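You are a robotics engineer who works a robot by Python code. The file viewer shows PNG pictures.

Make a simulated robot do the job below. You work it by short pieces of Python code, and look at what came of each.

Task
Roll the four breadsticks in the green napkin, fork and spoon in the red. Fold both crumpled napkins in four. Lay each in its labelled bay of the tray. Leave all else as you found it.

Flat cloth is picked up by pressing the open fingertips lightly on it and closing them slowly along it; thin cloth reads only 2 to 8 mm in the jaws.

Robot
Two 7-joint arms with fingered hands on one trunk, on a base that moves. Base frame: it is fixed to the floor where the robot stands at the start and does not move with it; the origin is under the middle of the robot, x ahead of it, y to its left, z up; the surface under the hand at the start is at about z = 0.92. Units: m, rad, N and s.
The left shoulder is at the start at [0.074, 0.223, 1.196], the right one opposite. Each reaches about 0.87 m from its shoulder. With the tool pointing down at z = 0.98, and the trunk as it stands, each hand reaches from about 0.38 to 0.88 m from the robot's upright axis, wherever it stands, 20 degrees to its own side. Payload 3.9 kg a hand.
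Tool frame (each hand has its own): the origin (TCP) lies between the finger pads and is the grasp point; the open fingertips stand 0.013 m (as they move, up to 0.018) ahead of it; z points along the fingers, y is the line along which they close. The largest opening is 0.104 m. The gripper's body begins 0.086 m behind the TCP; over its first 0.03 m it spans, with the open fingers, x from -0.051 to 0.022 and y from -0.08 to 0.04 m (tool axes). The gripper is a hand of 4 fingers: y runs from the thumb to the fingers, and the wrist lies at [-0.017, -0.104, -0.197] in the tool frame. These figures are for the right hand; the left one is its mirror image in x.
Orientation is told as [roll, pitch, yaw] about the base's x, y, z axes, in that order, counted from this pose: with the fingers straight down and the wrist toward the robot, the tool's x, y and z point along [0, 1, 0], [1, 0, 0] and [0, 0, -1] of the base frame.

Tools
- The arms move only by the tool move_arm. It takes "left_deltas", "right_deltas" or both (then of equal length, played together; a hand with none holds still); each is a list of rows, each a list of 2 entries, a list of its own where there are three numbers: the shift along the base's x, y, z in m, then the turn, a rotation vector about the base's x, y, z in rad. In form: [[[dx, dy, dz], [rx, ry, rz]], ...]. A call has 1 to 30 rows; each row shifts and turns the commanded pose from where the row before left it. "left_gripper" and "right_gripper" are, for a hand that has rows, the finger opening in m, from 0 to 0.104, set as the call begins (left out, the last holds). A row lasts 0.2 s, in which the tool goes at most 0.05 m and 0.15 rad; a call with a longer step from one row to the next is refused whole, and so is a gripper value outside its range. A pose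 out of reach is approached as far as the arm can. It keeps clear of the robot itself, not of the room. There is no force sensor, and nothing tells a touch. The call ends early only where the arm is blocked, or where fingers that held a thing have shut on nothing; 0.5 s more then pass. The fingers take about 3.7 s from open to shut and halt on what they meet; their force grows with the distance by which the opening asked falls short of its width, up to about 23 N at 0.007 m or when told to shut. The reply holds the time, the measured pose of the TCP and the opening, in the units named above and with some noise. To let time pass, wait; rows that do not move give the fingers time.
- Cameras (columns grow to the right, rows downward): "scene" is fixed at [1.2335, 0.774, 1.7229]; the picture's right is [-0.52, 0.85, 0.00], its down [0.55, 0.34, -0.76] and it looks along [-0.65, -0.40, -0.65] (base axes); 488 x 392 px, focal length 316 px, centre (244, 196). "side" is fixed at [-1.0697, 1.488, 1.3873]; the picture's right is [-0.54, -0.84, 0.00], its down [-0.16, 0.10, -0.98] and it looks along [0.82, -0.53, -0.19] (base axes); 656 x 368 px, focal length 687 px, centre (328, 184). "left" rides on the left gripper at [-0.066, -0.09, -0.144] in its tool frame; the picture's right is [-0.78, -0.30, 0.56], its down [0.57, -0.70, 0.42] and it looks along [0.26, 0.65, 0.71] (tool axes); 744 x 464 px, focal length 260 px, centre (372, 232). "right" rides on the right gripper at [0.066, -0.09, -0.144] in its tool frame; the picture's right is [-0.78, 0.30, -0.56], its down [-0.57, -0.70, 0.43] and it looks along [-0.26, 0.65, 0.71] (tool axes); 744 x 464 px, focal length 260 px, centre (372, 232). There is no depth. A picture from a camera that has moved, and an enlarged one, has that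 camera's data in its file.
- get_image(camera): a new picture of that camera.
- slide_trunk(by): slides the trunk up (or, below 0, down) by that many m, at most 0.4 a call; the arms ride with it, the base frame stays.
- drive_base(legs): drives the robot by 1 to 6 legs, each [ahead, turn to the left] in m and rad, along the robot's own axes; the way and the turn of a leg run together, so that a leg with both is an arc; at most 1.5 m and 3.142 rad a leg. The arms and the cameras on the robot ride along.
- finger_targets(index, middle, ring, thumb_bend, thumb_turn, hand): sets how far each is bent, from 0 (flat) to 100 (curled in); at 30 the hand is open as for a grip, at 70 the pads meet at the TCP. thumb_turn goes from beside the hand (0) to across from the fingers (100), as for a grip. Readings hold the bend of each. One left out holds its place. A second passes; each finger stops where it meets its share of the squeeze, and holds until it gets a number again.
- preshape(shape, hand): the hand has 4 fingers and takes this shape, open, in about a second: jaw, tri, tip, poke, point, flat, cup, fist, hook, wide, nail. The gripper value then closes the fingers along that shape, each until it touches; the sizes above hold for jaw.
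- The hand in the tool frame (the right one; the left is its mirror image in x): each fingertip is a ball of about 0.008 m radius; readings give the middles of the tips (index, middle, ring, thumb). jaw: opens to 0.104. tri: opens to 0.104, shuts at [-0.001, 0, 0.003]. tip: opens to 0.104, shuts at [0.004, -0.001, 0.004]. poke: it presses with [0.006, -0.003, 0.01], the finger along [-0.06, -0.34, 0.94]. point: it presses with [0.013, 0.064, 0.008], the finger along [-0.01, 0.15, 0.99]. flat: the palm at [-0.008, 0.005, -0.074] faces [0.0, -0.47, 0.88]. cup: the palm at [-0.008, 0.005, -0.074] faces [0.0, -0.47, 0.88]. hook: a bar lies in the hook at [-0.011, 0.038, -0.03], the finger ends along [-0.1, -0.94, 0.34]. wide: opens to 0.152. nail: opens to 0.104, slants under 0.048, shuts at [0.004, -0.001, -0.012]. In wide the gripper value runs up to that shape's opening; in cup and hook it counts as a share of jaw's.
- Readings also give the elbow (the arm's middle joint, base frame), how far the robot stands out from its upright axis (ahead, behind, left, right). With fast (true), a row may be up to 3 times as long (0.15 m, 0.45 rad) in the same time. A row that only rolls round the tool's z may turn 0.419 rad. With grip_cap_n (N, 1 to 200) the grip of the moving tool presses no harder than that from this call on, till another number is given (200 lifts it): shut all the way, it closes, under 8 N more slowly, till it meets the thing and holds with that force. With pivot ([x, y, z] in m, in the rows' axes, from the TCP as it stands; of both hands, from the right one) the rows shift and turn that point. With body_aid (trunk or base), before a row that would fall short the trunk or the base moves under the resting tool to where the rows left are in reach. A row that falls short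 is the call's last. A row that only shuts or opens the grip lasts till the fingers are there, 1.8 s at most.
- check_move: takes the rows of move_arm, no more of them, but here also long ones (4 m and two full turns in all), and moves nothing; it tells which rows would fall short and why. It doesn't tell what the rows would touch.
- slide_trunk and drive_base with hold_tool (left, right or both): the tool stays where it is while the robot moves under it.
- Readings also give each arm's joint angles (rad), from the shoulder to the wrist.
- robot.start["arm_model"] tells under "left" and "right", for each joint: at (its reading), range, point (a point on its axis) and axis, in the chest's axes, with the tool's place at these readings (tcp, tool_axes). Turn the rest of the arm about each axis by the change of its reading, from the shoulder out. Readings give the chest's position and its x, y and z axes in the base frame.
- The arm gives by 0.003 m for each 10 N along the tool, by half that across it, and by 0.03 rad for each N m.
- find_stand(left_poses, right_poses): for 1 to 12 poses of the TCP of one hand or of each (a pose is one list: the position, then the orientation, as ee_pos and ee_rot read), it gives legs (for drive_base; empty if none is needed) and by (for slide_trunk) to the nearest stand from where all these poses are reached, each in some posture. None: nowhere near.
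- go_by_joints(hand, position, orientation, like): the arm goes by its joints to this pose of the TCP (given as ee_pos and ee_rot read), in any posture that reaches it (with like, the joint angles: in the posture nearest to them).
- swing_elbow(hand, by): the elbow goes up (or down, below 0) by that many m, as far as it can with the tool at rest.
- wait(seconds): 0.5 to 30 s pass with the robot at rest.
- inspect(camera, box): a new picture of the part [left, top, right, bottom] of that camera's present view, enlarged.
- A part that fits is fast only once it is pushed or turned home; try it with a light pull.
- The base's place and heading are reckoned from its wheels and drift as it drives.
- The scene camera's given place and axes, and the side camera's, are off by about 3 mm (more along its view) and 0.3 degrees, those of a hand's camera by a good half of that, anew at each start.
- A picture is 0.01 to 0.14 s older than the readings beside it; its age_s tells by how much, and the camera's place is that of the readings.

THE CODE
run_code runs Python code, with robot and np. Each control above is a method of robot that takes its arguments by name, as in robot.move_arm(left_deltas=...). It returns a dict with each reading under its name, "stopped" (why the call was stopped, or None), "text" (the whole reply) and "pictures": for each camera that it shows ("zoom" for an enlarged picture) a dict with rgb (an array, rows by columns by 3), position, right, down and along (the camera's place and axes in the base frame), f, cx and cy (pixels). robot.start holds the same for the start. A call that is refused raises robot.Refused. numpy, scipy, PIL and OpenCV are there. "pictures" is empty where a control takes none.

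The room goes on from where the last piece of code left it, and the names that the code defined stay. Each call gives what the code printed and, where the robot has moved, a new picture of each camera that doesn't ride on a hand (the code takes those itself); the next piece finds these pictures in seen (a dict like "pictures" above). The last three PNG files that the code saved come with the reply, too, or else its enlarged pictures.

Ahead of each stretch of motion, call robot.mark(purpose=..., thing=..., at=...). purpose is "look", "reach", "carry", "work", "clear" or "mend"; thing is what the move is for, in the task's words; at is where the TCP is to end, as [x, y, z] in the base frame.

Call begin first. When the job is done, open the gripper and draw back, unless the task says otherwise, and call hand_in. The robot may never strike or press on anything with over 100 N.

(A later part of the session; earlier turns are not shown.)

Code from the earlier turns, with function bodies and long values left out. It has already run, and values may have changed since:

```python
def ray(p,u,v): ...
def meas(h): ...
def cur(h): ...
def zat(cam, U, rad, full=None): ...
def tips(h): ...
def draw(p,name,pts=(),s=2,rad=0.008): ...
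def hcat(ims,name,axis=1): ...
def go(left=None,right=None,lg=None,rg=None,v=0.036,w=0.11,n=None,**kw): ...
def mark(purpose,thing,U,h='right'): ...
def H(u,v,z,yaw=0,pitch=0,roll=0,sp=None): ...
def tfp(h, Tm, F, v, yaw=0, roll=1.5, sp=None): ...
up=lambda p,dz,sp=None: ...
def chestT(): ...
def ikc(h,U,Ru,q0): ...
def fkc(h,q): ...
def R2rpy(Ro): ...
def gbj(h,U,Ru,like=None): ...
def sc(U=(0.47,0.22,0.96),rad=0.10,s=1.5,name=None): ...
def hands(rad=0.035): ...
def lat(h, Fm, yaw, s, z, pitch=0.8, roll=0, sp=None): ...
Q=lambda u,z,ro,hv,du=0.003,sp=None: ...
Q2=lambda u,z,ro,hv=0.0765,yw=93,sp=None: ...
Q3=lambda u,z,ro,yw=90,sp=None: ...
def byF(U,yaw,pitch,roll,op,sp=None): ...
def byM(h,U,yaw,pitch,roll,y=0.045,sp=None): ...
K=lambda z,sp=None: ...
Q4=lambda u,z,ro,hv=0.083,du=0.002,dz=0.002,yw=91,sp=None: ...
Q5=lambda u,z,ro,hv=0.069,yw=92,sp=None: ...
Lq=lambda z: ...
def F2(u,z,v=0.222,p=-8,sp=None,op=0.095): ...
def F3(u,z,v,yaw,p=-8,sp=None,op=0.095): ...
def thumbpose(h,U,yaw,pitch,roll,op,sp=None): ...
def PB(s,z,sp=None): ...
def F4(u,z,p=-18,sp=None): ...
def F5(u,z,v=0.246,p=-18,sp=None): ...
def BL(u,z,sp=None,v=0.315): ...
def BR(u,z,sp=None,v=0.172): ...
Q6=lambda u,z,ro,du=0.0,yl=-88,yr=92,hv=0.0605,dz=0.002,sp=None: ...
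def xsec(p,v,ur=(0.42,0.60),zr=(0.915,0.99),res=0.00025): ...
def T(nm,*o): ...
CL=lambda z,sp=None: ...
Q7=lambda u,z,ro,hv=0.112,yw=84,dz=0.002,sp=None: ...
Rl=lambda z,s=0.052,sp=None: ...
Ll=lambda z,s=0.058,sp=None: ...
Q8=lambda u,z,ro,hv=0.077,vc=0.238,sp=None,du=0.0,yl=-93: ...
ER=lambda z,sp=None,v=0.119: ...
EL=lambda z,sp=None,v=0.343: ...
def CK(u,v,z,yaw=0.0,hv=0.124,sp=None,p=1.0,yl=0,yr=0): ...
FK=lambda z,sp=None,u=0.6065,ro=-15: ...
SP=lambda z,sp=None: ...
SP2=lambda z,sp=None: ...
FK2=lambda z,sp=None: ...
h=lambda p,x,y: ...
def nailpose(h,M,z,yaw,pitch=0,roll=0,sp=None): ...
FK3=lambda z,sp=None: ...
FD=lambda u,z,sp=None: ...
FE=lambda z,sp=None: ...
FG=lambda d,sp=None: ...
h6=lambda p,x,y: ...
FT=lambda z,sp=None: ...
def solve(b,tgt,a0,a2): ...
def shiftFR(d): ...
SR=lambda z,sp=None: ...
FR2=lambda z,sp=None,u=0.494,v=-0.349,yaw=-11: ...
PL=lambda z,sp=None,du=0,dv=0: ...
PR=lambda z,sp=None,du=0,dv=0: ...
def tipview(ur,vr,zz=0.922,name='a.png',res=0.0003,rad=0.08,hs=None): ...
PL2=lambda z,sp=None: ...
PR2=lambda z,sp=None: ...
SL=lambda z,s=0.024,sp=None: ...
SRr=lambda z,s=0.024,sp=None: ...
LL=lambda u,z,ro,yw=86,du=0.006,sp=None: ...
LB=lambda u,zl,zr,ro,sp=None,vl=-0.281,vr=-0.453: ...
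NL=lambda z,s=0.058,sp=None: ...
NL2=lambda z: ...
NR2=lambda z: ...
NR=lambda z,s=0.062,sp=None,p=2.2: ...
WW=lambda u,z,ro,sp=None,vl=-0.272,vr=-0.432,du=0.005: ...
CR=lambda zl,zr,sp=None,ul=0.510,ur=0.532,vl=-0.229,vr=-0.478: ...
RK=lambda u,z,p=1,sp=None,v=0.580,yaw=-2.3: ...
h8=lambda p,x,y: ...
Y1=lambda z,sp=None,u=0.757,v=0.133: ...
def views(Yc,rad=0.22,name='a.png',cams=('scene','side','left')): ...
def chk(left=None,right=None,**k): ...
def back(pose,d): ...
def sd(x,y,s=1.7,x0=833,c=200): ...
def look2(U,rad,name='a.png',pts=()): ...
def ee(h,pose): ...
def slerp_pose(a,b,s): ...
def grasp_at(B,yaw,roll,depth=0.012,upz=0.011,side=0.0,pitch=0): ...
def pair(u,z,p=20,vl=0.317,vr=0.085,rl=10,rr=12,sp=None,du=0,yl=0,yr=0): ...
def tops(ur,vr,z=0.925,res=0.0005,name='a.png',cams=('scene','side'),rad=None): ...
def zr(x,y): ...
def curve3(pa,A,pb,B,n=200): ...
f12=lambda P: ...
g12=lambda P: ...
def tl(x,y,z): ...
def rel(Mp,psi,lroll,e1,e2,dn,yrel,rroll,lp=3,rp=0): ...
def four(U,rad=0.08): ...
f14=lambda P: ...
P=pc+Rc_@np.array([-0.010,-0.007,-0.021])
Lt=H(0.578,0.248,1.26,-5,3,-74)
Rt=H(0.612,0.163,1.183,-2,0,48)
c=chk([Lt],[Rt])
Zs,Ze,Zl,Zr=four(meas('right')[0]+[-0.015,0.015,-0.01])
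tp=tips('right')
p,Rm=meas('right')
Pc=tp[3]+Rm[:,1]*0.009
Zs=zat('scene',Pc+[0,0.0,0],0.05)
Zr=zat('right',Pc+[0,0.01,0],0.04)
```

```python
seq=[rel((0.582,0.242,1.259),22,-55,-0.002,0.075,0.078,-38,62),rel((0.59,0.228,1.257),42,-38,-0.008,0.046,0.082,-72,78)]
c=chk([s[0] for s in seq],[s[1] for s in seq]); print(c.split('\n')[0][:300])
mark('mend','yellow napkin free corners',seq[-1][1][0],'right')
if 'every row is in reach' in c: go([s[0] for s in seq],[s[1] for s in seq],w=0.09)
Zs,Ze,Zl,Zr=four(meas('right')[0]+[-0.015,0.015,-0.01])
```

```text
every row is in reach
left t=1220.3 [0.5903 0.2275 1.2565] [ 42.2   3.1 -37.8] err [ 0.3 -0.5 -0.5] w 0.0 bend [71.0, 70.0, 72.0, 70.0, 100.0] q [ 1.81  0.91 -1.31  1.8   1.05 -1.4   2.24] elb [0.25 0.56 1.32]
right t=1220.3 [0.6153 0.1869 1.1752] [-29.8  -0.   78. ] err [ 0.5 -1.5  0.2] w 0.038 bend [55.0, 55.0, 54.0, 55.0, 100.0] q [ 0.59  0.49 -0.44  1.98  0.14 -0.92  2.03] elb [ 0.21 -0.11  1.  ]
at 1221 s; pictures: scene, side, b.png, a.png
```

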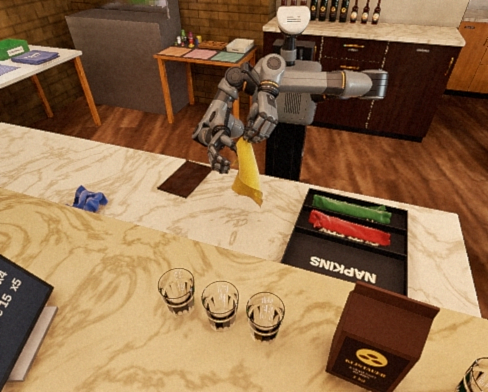

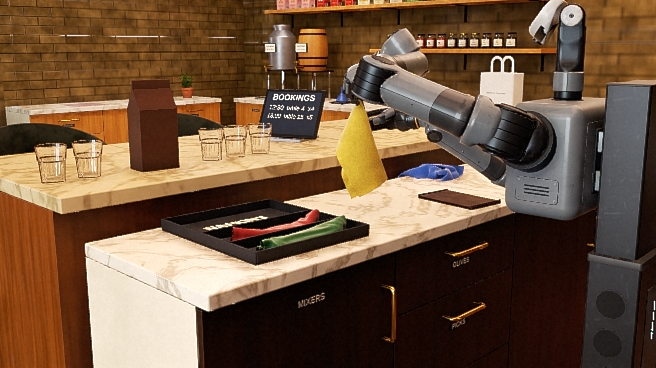

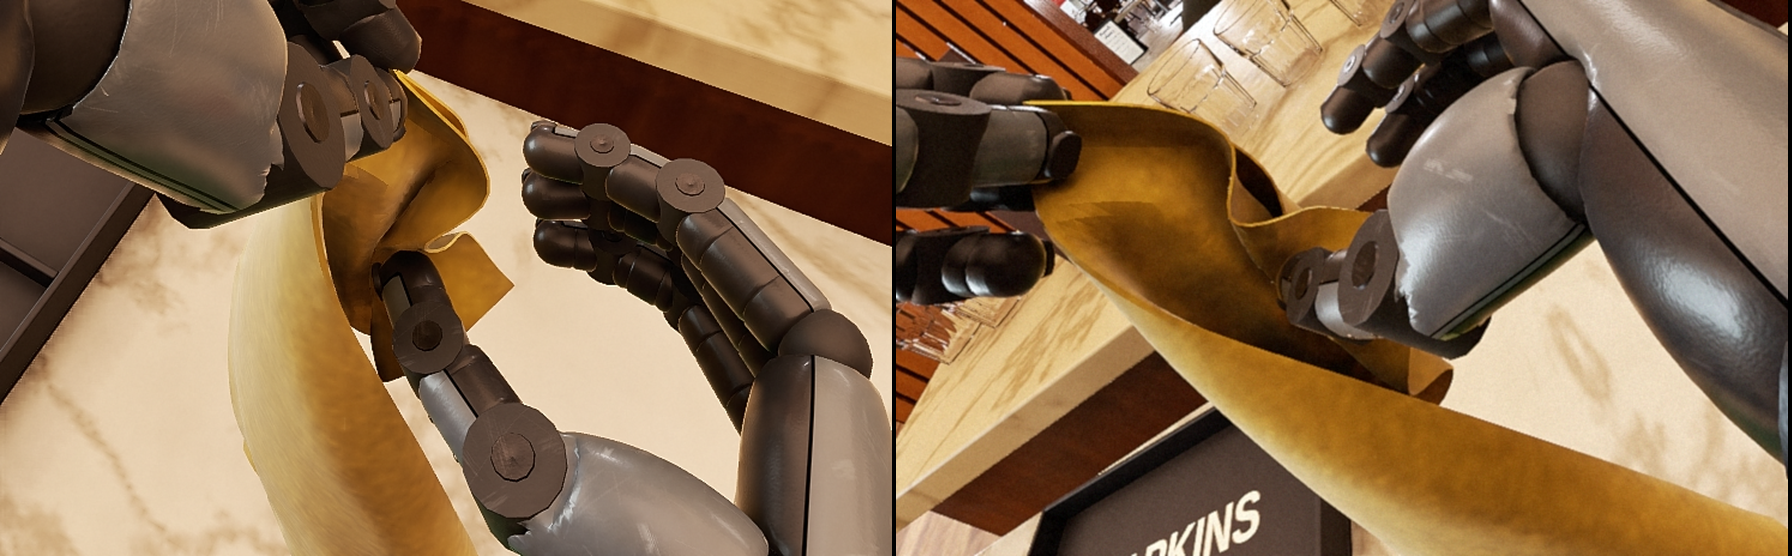

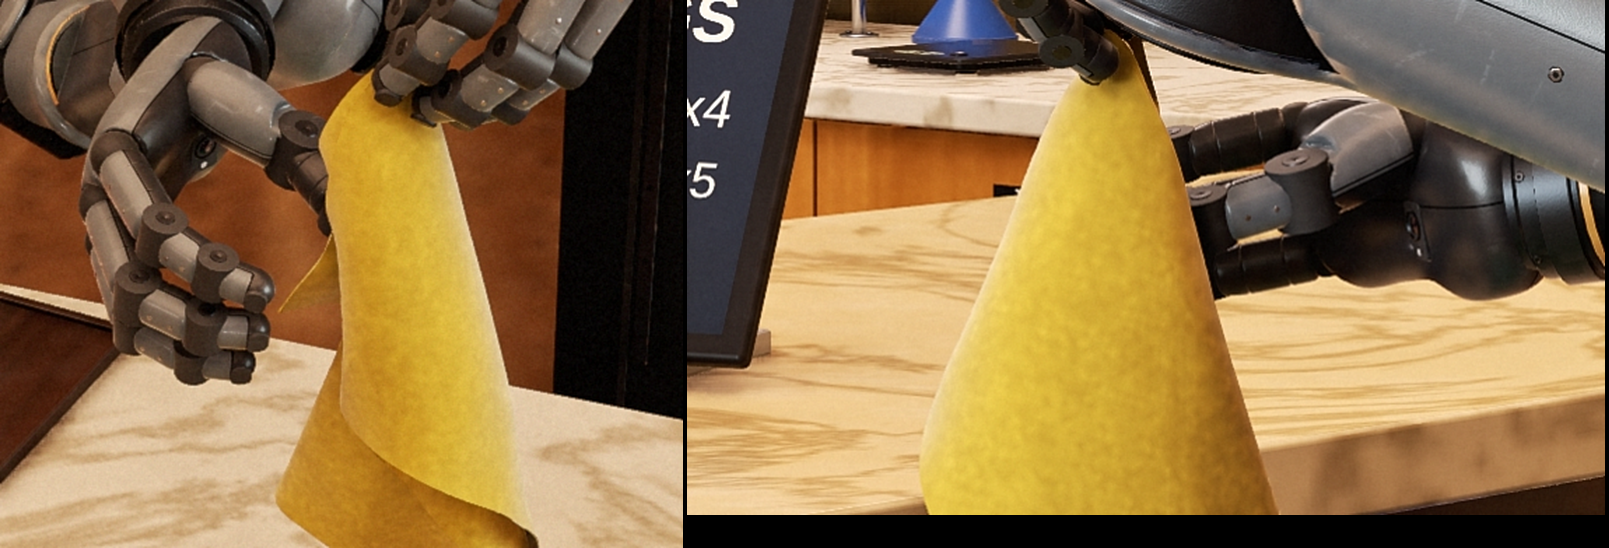

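```python
Lt=H(0.60,0.21,1.258,53,0,-12); 
W=[H(0.60,0.165,1.165,-35,0,82),H(0.555,0.125,1.16,-40,0,88)]
c=chk([slerp_pose(cur('left'),Lt,0.4),Lt],W); print(c.split('\n')[0][:300])
if 'every row is in reach' in c: go([slerp_pose(cur('left'),Lt,0.4),Lt],W)
Zs,Ze,Zl,Zr=four([0.59,0.19,1.17],0.085)
```

```text
every row is in reach
left t=1223.6 [0.6006 0.2085 1.2575] [ 52.9  -0.  -12.3] err [ 0.6 -1.5 -0.5] w 0.0 bend [70.0, 70.0, 72.0, 70.0, 100.0] q [ 2.01  0.46 -1.38  1.12  1.34 -1.77  1.93] elb [0.27 0.42 1.35]
right t=1223.6 [0.5562 0.1233 1.1599] [-40.    0.2  88. ] err [ 1.2 -1.7 -0.1] w 0.038 bend [55.0, 55.0, 54.0, 55.0, 100.0] q [ 0.25  0.39 -0.38  2.19 -0.23 -0.84  2.17] elb [ 0.12 -0.1   0.94]
at 1224 s; pictures: scene, side, b.png, a.png
```

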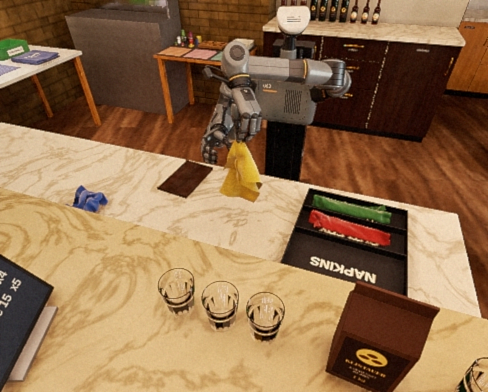

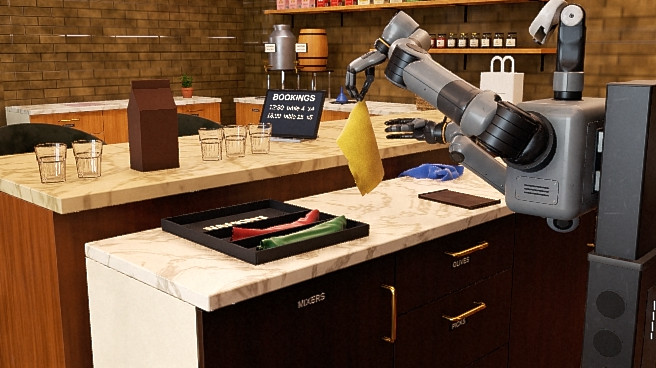

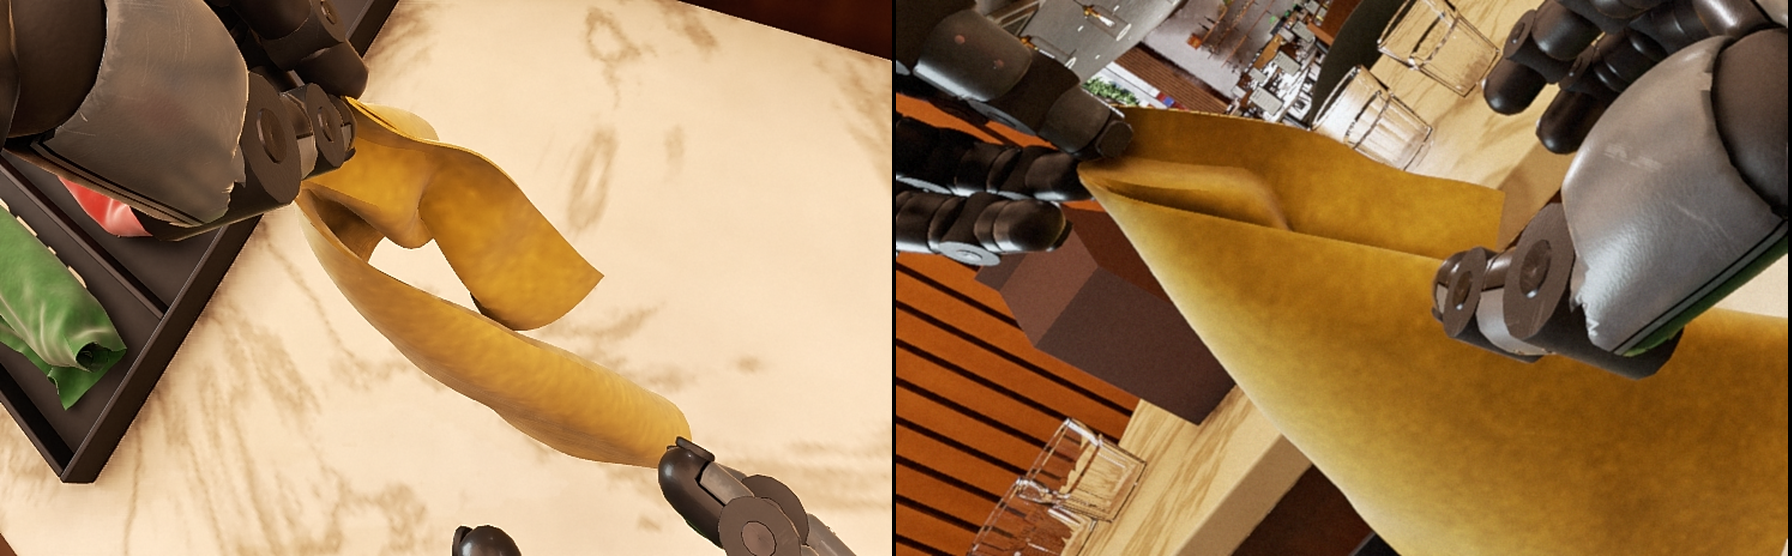

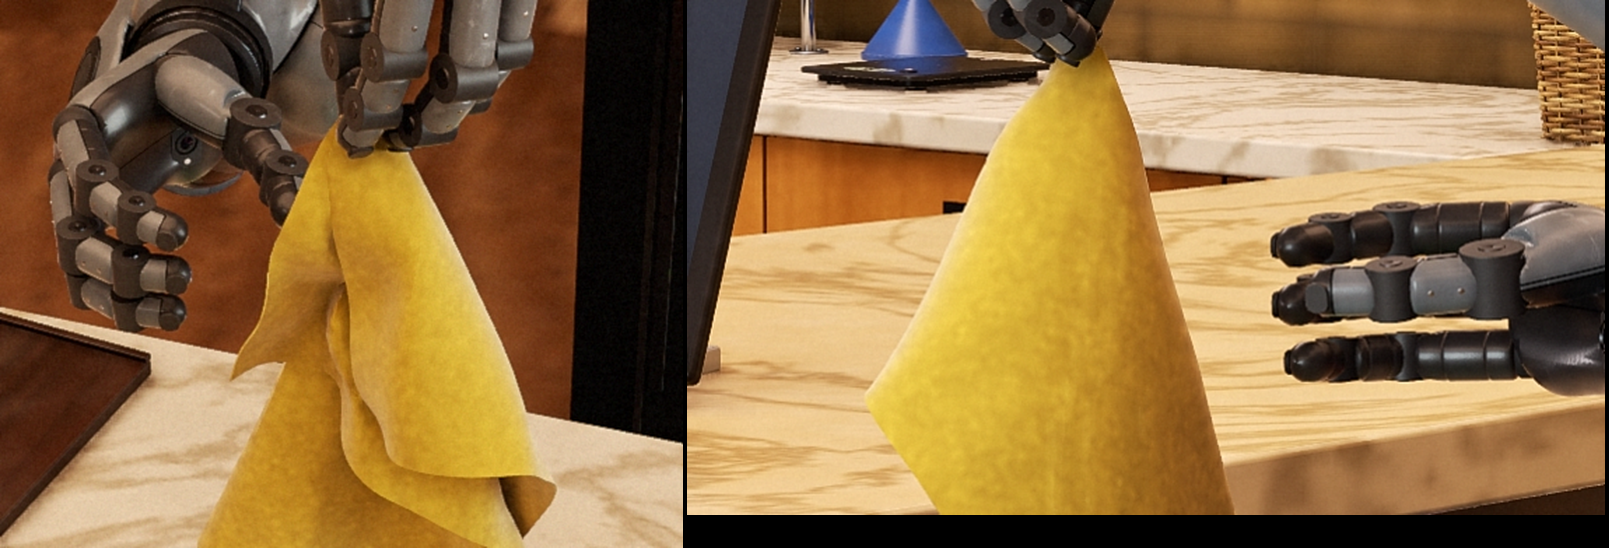

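```python
Zs=zat('scene',[0.61,0.2,1.14],0.07); Zl=zat('left',[0.605,0.195,1.18],0.04)
hcat([draw(Zs,None,[],2.2),draw(Zl,None,[],1.1)],'a.png')
V=look2([0.59,0.2,1.11],0.17,'b.png')
```

```text
at 1225 s; pictures: a.png, b.png
```

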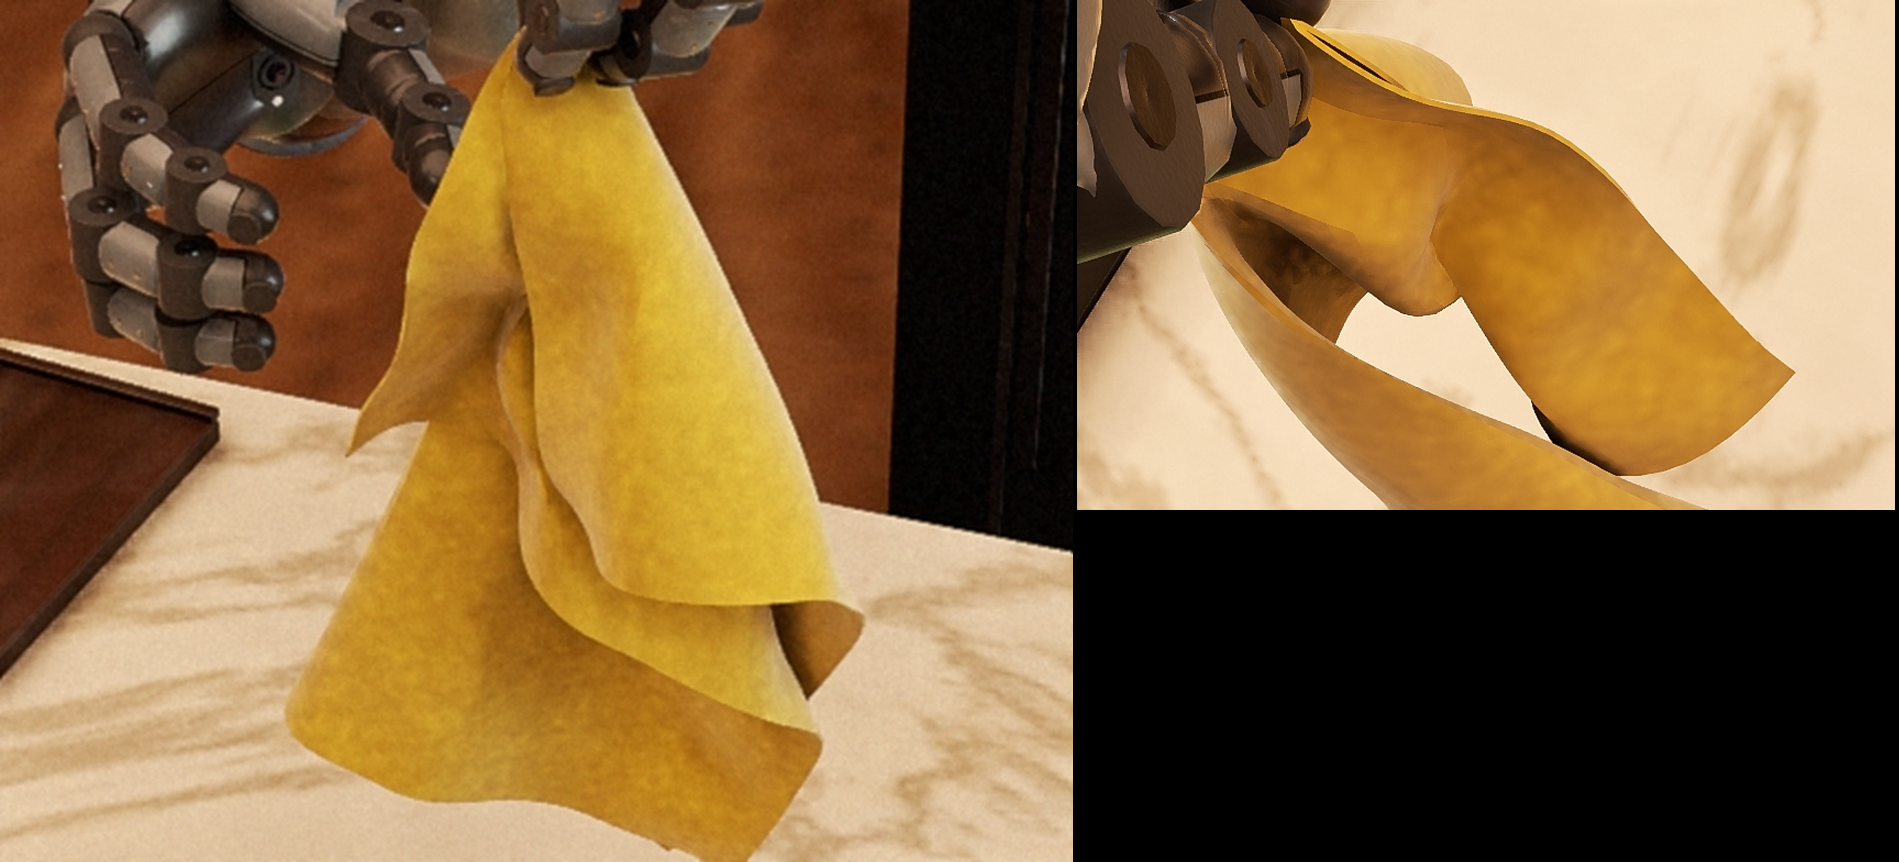

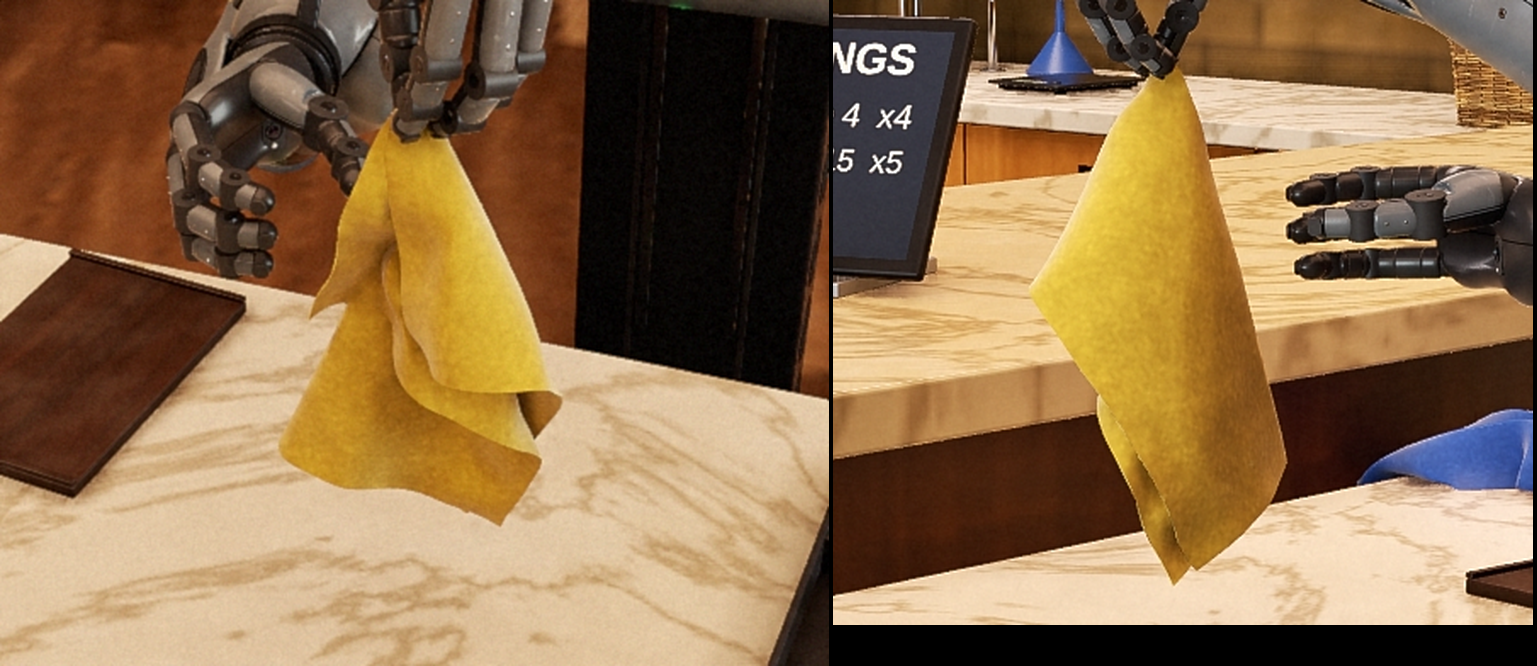

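```python
Zs=zat('scene',[0.61,0.2,1.14],0.07); Zl=zat('left',[0.605,0.195,1.18],0.04); Zr=zat('right',[0.59,0.19,1.17],0.085)
Ci=T('inner corner',(Zs,347/2.2,457/2.2),(Zl,(1795-1077)/1.1,372/1.1),(Zr,*zr(1504,189)))
T('inner low edge',(Zs,428/2.2,422/2.2),(Zl,(1625-1077)/1.1,475/1.1))
e=curve3(Zs,[(x/2.2,y/2.2) for x,y in [(480,100),(440,180),(410,260),(403,330),(380,390)]],Zr,g12([(1125,108),(1220,113),(1310,130),(1370,160),(1440,183),(1504,189)]))
p,Rm=meas('right'); M=meas('left')[0]
for x in list(e)+[np.r_[Ci,0]]: print(np.round(x,4),'tool',np.round((x[:3]-p)@Rm*1000),'a',round(float(np.linalg.norm(x[:3]-M)),3))
```

```text
inner corner [0.6215 0.153  1.1324] [2.7 3.9 5.2]
inner low edge [0.5926 0.1696 1.1258] [5.1 5.1]
[0.6306 0.1963 1.2439 0.    ] tool [ 88.  10. 101.] a 0.035
[0.639  0.1893 1.2267 0.    ] tool [ 70.  21. 101.] a 0.053
[0.6453 0.1838 1.2081 0.    ] tool [ 52.  30. 102.] a 0.071
[0.661  0.1878 1.2    0.0001] tool [ 44.  39. 115.] a 0.086
[0.6429 0.1735 1.1684 0.    ] tool [12. 34. 94.] a 0.105
[0.6215 0.153  1.1324 0.    ] tool [-25.  31.  66.] a 0.138
at 1225 s; pictures: 3403_zoom.png, 3405_zoom.png, 3407_zoom.png
```

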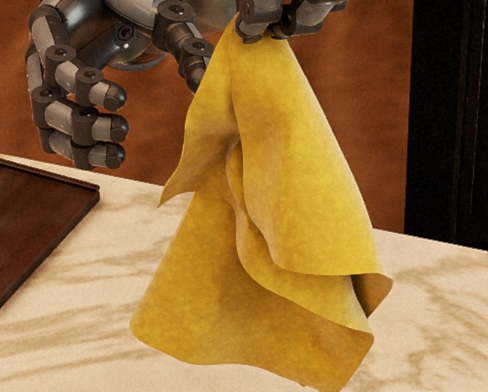

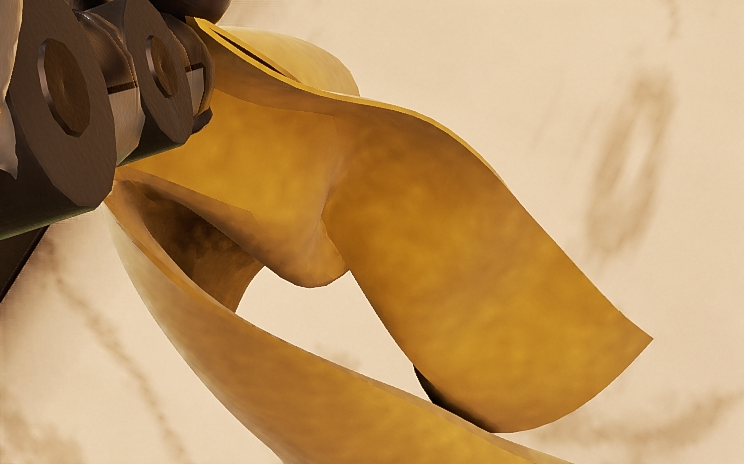

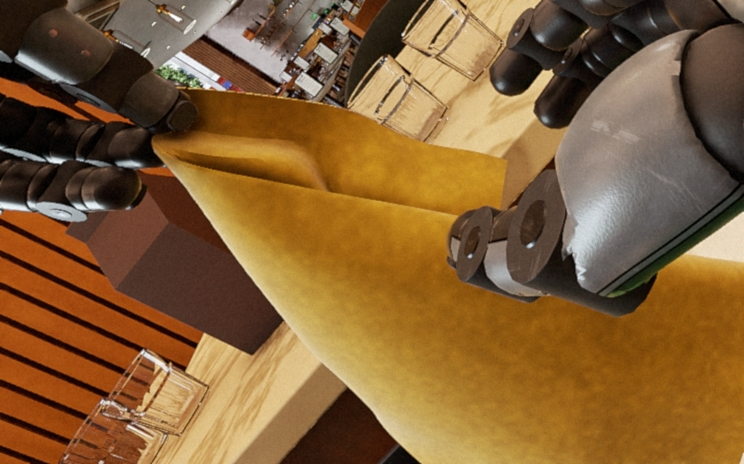

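```python
Lt=H(0.585,0.25,1.258,5,0,-15); Rt=H(0.558,0.13,1.14,0,0,88)
c=chk([Lt],[Rt]); print(c.split('\n')[0][:300])
if 'every row is in reach' in c: go([Lt],[Rt],rg=0.026,w=0.09)
Zs,Ze,Zl,Zr=four([0.565,0.21,1.16],0.08)
```

```text
every row is in reach
left t=1227.3 [0.5848 0.2471 1.2576] [  5.1  -0.  -15.2] err [-0.2 -2.9 -0.4] w 0.0 bend [71.0, 70.0, 72.0, 71.0, 100.0] q [ 1.81  0.9  -1.2   1.55  1.44 -1.32  1.23] elb [0.25 0.55 1.33]
right t=1227.3 [0.5596 0.1268 1.1401] [-0.  -0.1 88. ] err [ 1.6 -3.2  0.1] w 0.0255 bend [60.0, 60.0, 60.0, 60.0, 100.0] q [ 0.84  1.39 -1.03  2.01  1.04  0.19  1.93] elb [ 0.16 -0.26  1.18]
at 1228 s; pictures: scene, side, b.png, a.png
```

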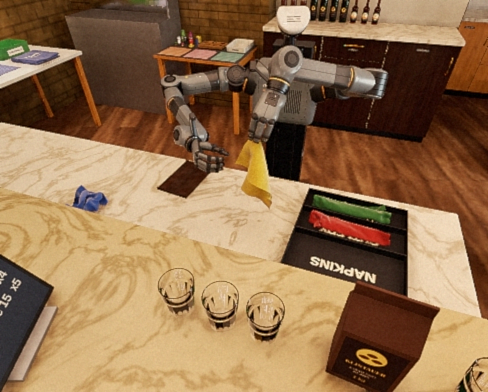

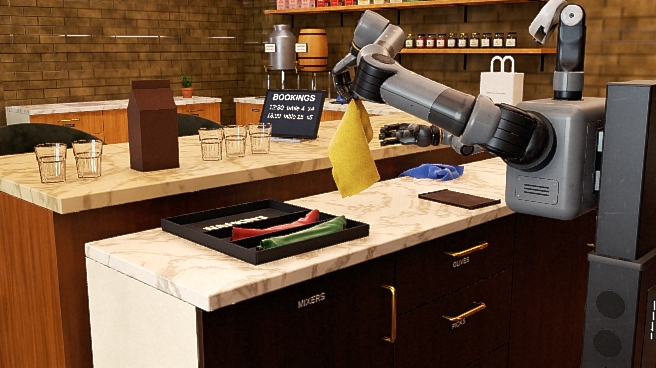

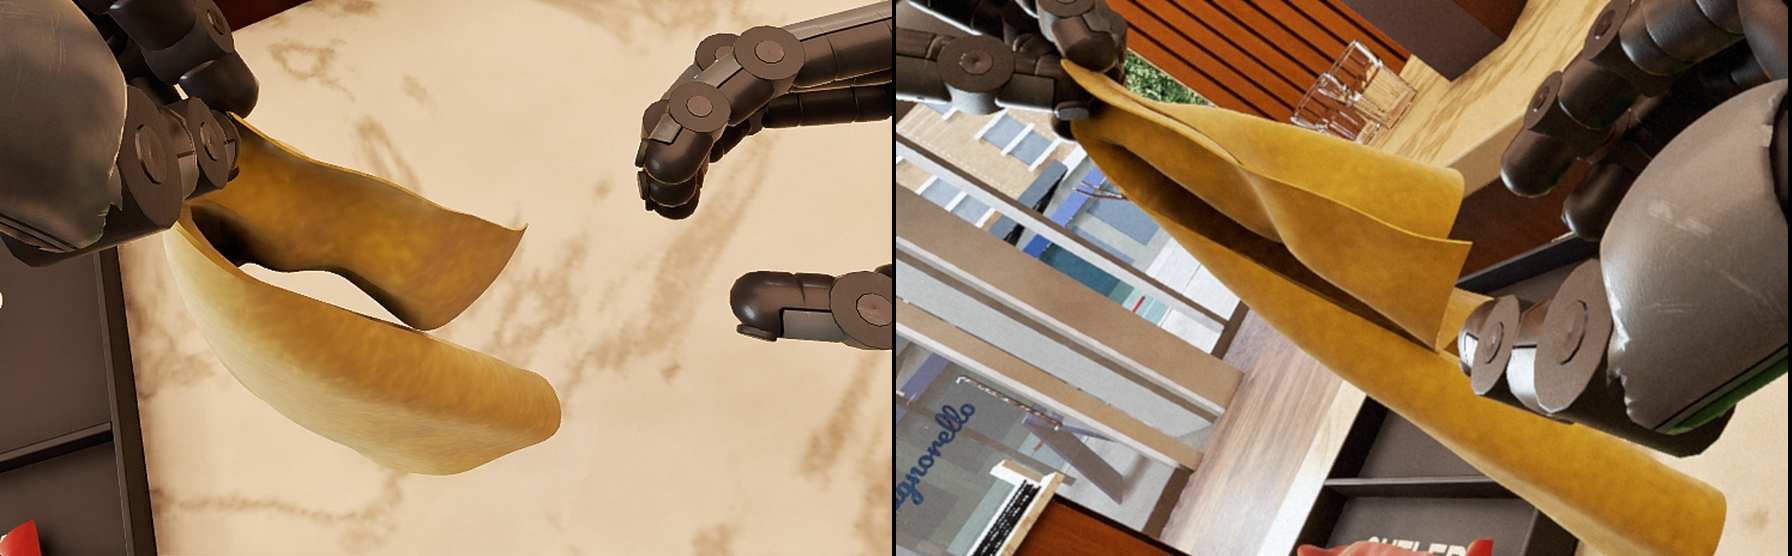

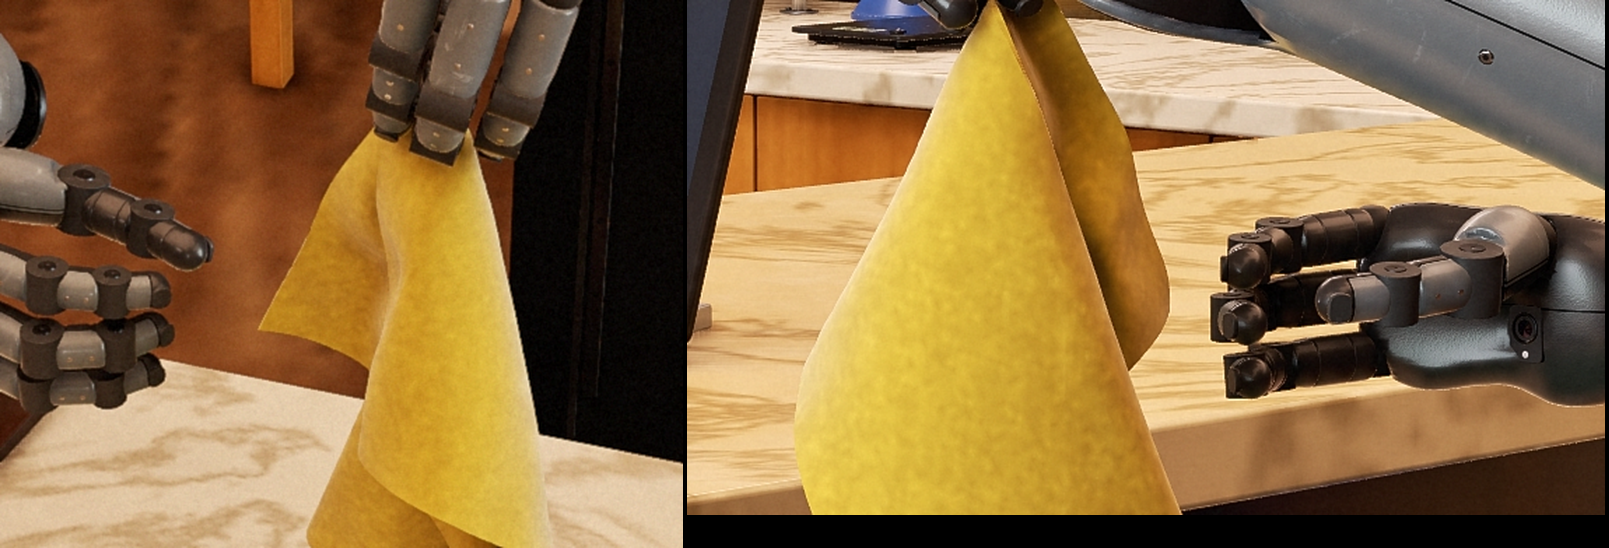

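```python
seq=[(H(0.585,0.305,1.225,0,0,-15),H(0.56,0.11,1.125,0,0,85)),(H(0.575,0.255,1.165,-10,0,-15),H(0.555,0.08,1.09,0,0,80)),(H(0.55,0.18,1.125,-15,0,-15),H(0.55,0.04,1.05,0,0,72))]
c=chk([s[0] for s in seq],[s[1] for s in seq]); print(c.split('\n')[0][:300])
mark('mend','yellow napkin',(0.55,0.18,1.125),'left')
if 'every row is in reach' in c: go([s[0] for s in seq],[s[1] for s in seq],v=0.024)
Zs,Ze,Zl,Zr=four([0.56,0.2,1.02],0.11)
```

```text
every row is in reach
left t=1231.5 [0.55   0.178  1.1249] [-14.9   0.1 -15.4] err [ 0.  -2.  -0.1] w 0.0 bend [71.0, 70.0, 72.0, 71.0, 100.0] q [ 1.6   0.86 -1.25  1.75  1.34 -1.05  1.12] elb [0.27 0.56 1.27]
right t=1231.5 [0.5512 0.0382 1.0499] [ 0.  -0.1 71.8] err [ 1.2 -1.8 -0.1] w 0.0255 bend [60.0, 60.0, 60.0, 60.0, 100.0] q [ 1.    1.56 -1.45  1.89  0.66  0.38  2.14] elb [ 0.14 -0.27  1.23]
at 1232 s; pictures: scene, side, b.png, a.png
```

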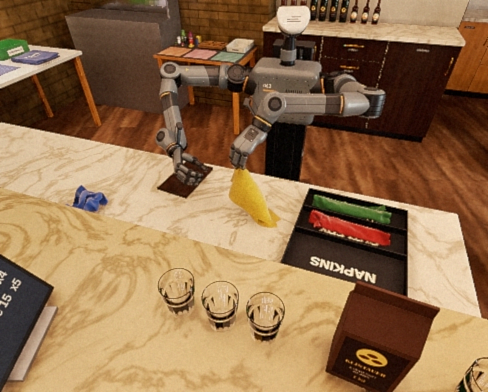

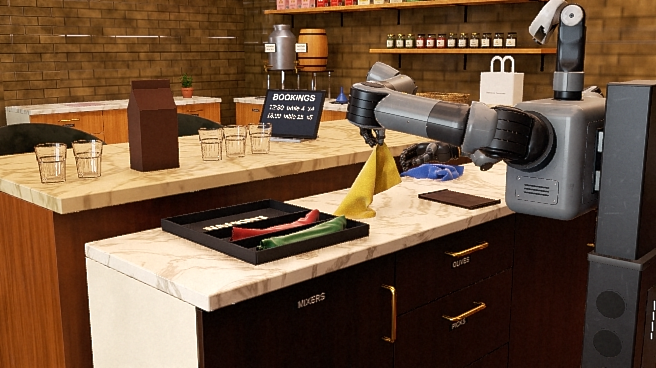

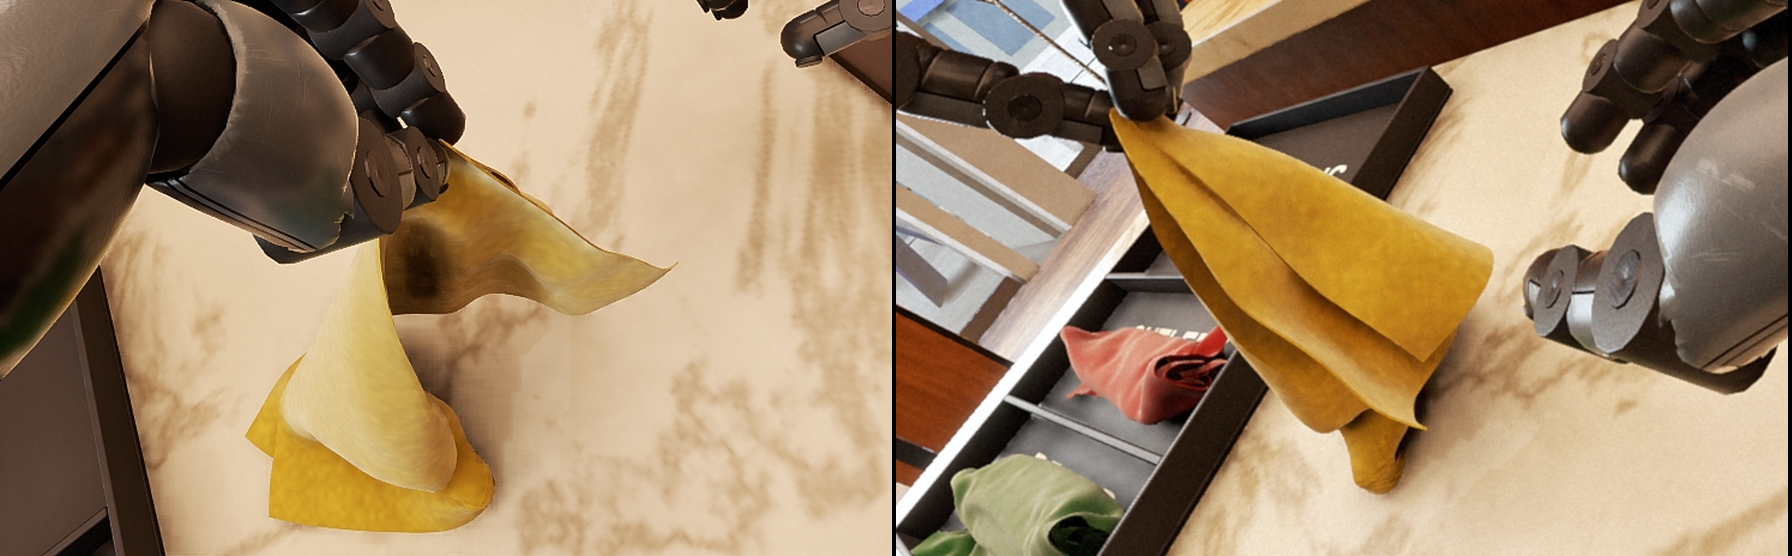

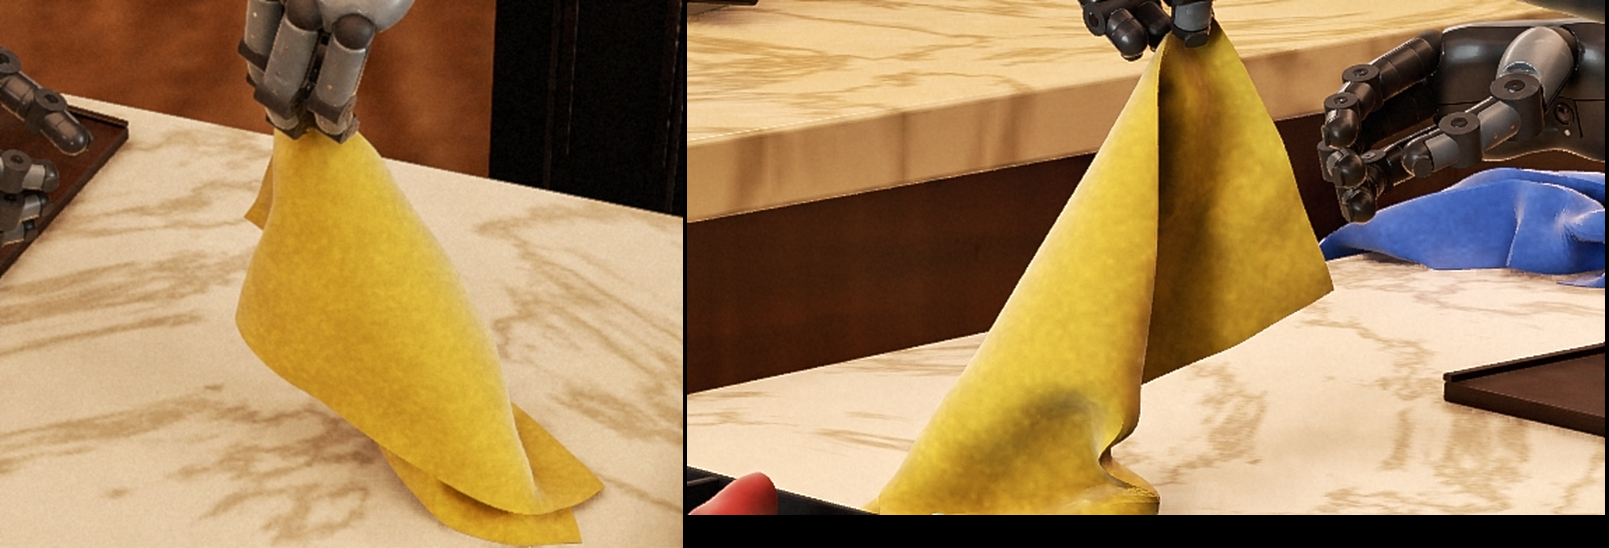

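```python
Zs,Ze,Zl,Zr=four([0.56,0.2,1.02],0.11)
ze=lambda x,y:((x-687)/1.4,y/1.4)
Ci=T('inner',(Zl,679/1.2,262/1.2),(Zr,*zr(1426,430)),(Ze,*ze(1333,290)),(Zs,244/1.4,215/1.4))
K1=T('inner lower edge bend',(Zl,580/1.2,314/1.2),(Zr,*zr(1332,431)))
K2=T('outer ridge',(Zs,236/1.4,322/1.4),(Zr,*zr(1492,262)))
M=meas('left')[0]; o=np.array(Zr['position']); d=ray(Zr,*zr(1424,362))
for t in np.arange(0.24,0.33,0.01):
    X=o+d*t; print(round(t,2),np.round(X,4),round(float(np.linalg.norm(X-M)),4))
print(np.linalg.norm(Ci-M))
Zr2=zat('right',Ci+[0.02,0.02,0.01],0.05); Zl2=zat('left',Ci+[0.02,0.02,0.01],0.05)
hcat([draw(Zl2,None,[],1.2),draw(Zr2,None,[],1.2)],'c.png')
```

```text
inner [0.5132 0.1284 1.0048] [2.9 0.4 2.  1.9]
inner lower edge bend [0.5138 0.1677 1.0126] [6.4 6.4]
outer ridge [0.5813 0.1516 0.9923] [0.4 0.4]
0.24 [0.5241 0.1134 1.0272] 0.1199
0.25 [0.5267 0.1214 1.0217] 0.12
0.26 [0.5293 0.1293 1.0163] 0.1208
0.27 [0.5319 0.1373 1.0108] 0.1225
0.28 [0.5345 0.1452 1.0053] 0.125
0.29 [0.537  0.1532 0.9998] 0.1282
0.3 [0.5396 0.1611 0.9943] 0.1321
0.31 [0.5422 0.1691 0.9888] 0.1366
0.32 [0.5448 0.177  0.9833] 0.1417
0.33 [0.5474 0.185  0.9778] 0.1473
0.13502716902251827
at 1233 s; pictures: b.png, a.png, c.png
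```

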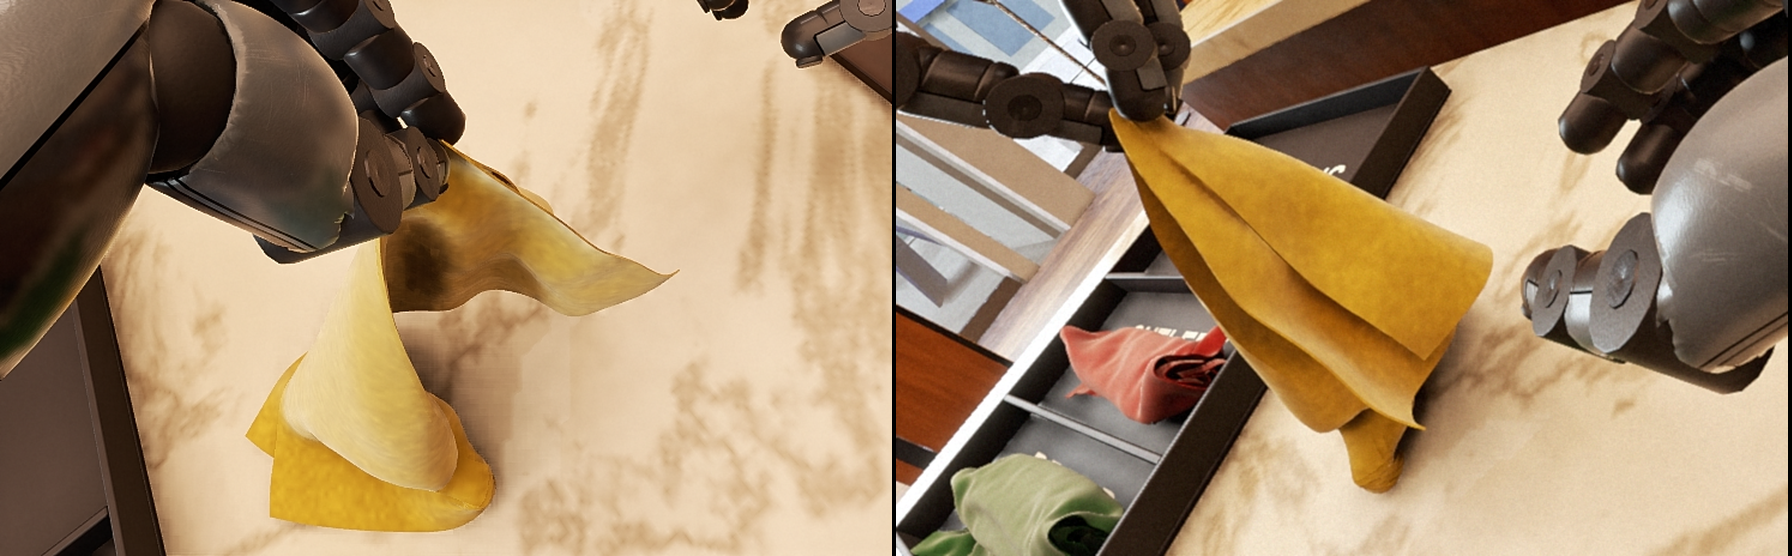

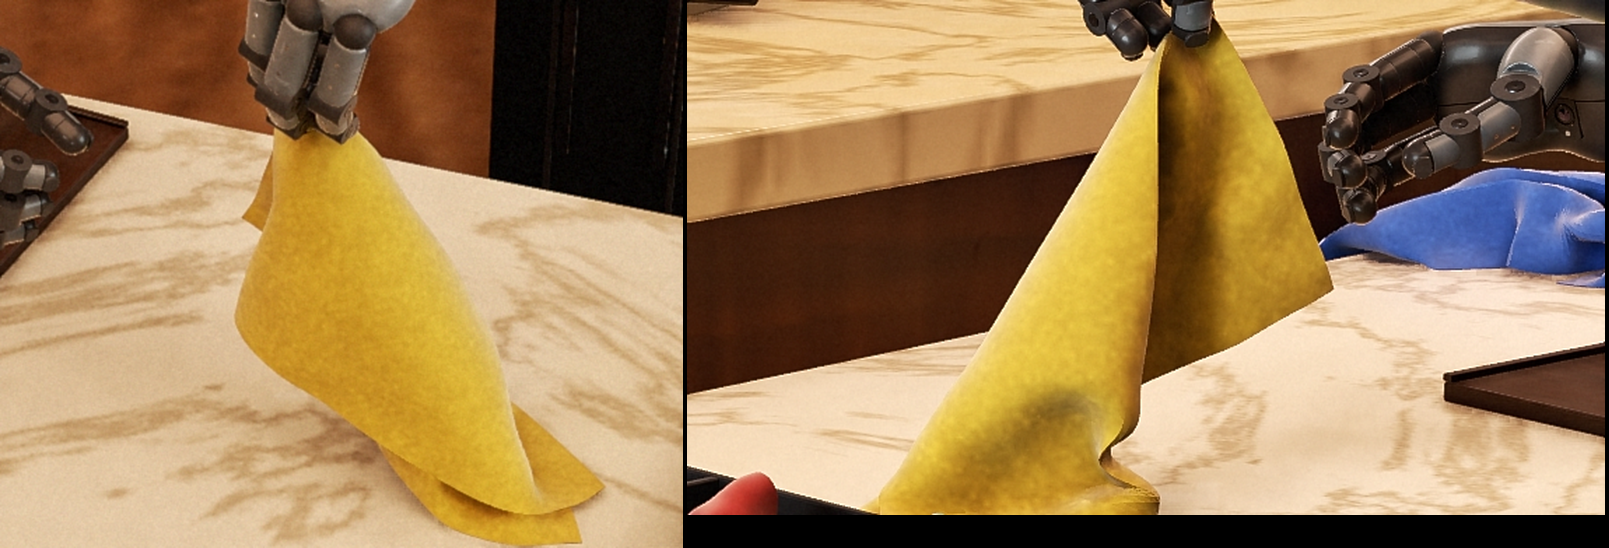

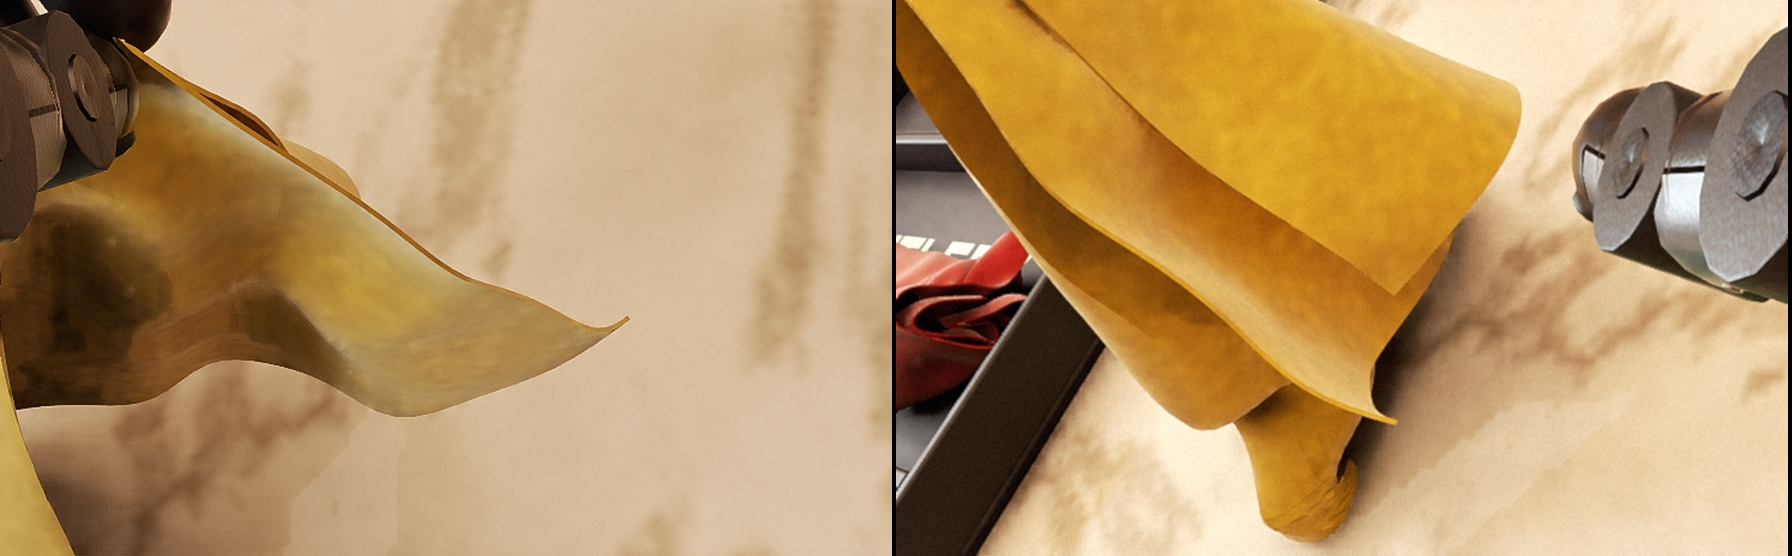

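```python
seq=[(H(0.50,0.165,1.12,5,0,-12),H(0.52,0.02,1.05,0,0,72)),(H(0.45,0.155,1.11,20,0,-8),H(0.49,0.01,1.05,5,0,70))]
c=chk([s[0] for s in seq],[s[1] for s in seq]); print(c.split('\n')[0][:300])
if 'every row is in reach' in c: go([s[0] for s in seq],[s[1] for s in seq],v=0.02)
Zs,Ze,Zl,Zr=four([0.48,0.17,1.01],0.11)
```

```text
every row is in reach
left t=1234.2 [0.4499 0.1536 1.1098] [20.   0.3 -8.1] err [-0.1 -1.4 -0.2] w 0.0 bend [71.0, 70.0, 72.0, 71.0, 100.0] q [ 1.76  0.73 -1.35  2.04  1.19 -1.6   2.04] elb [0.28 0.51 1.3 ]
right t=1234.2 [0.4908 0.0078 1.0497] [ 5.2 -0.  69.9] err [ 0.8 -2.2 -0.3] w 0.0255 bend [60.0, 60.0, 60.0, 60.0, 100.0] q [ 0.97  1.74 -1.49  1.98  0.51  0.53  2.2 ] elb [ 0.1  -0.28  1.25]
at 1235 s; pictures: scene, side, b.png, a.png
```

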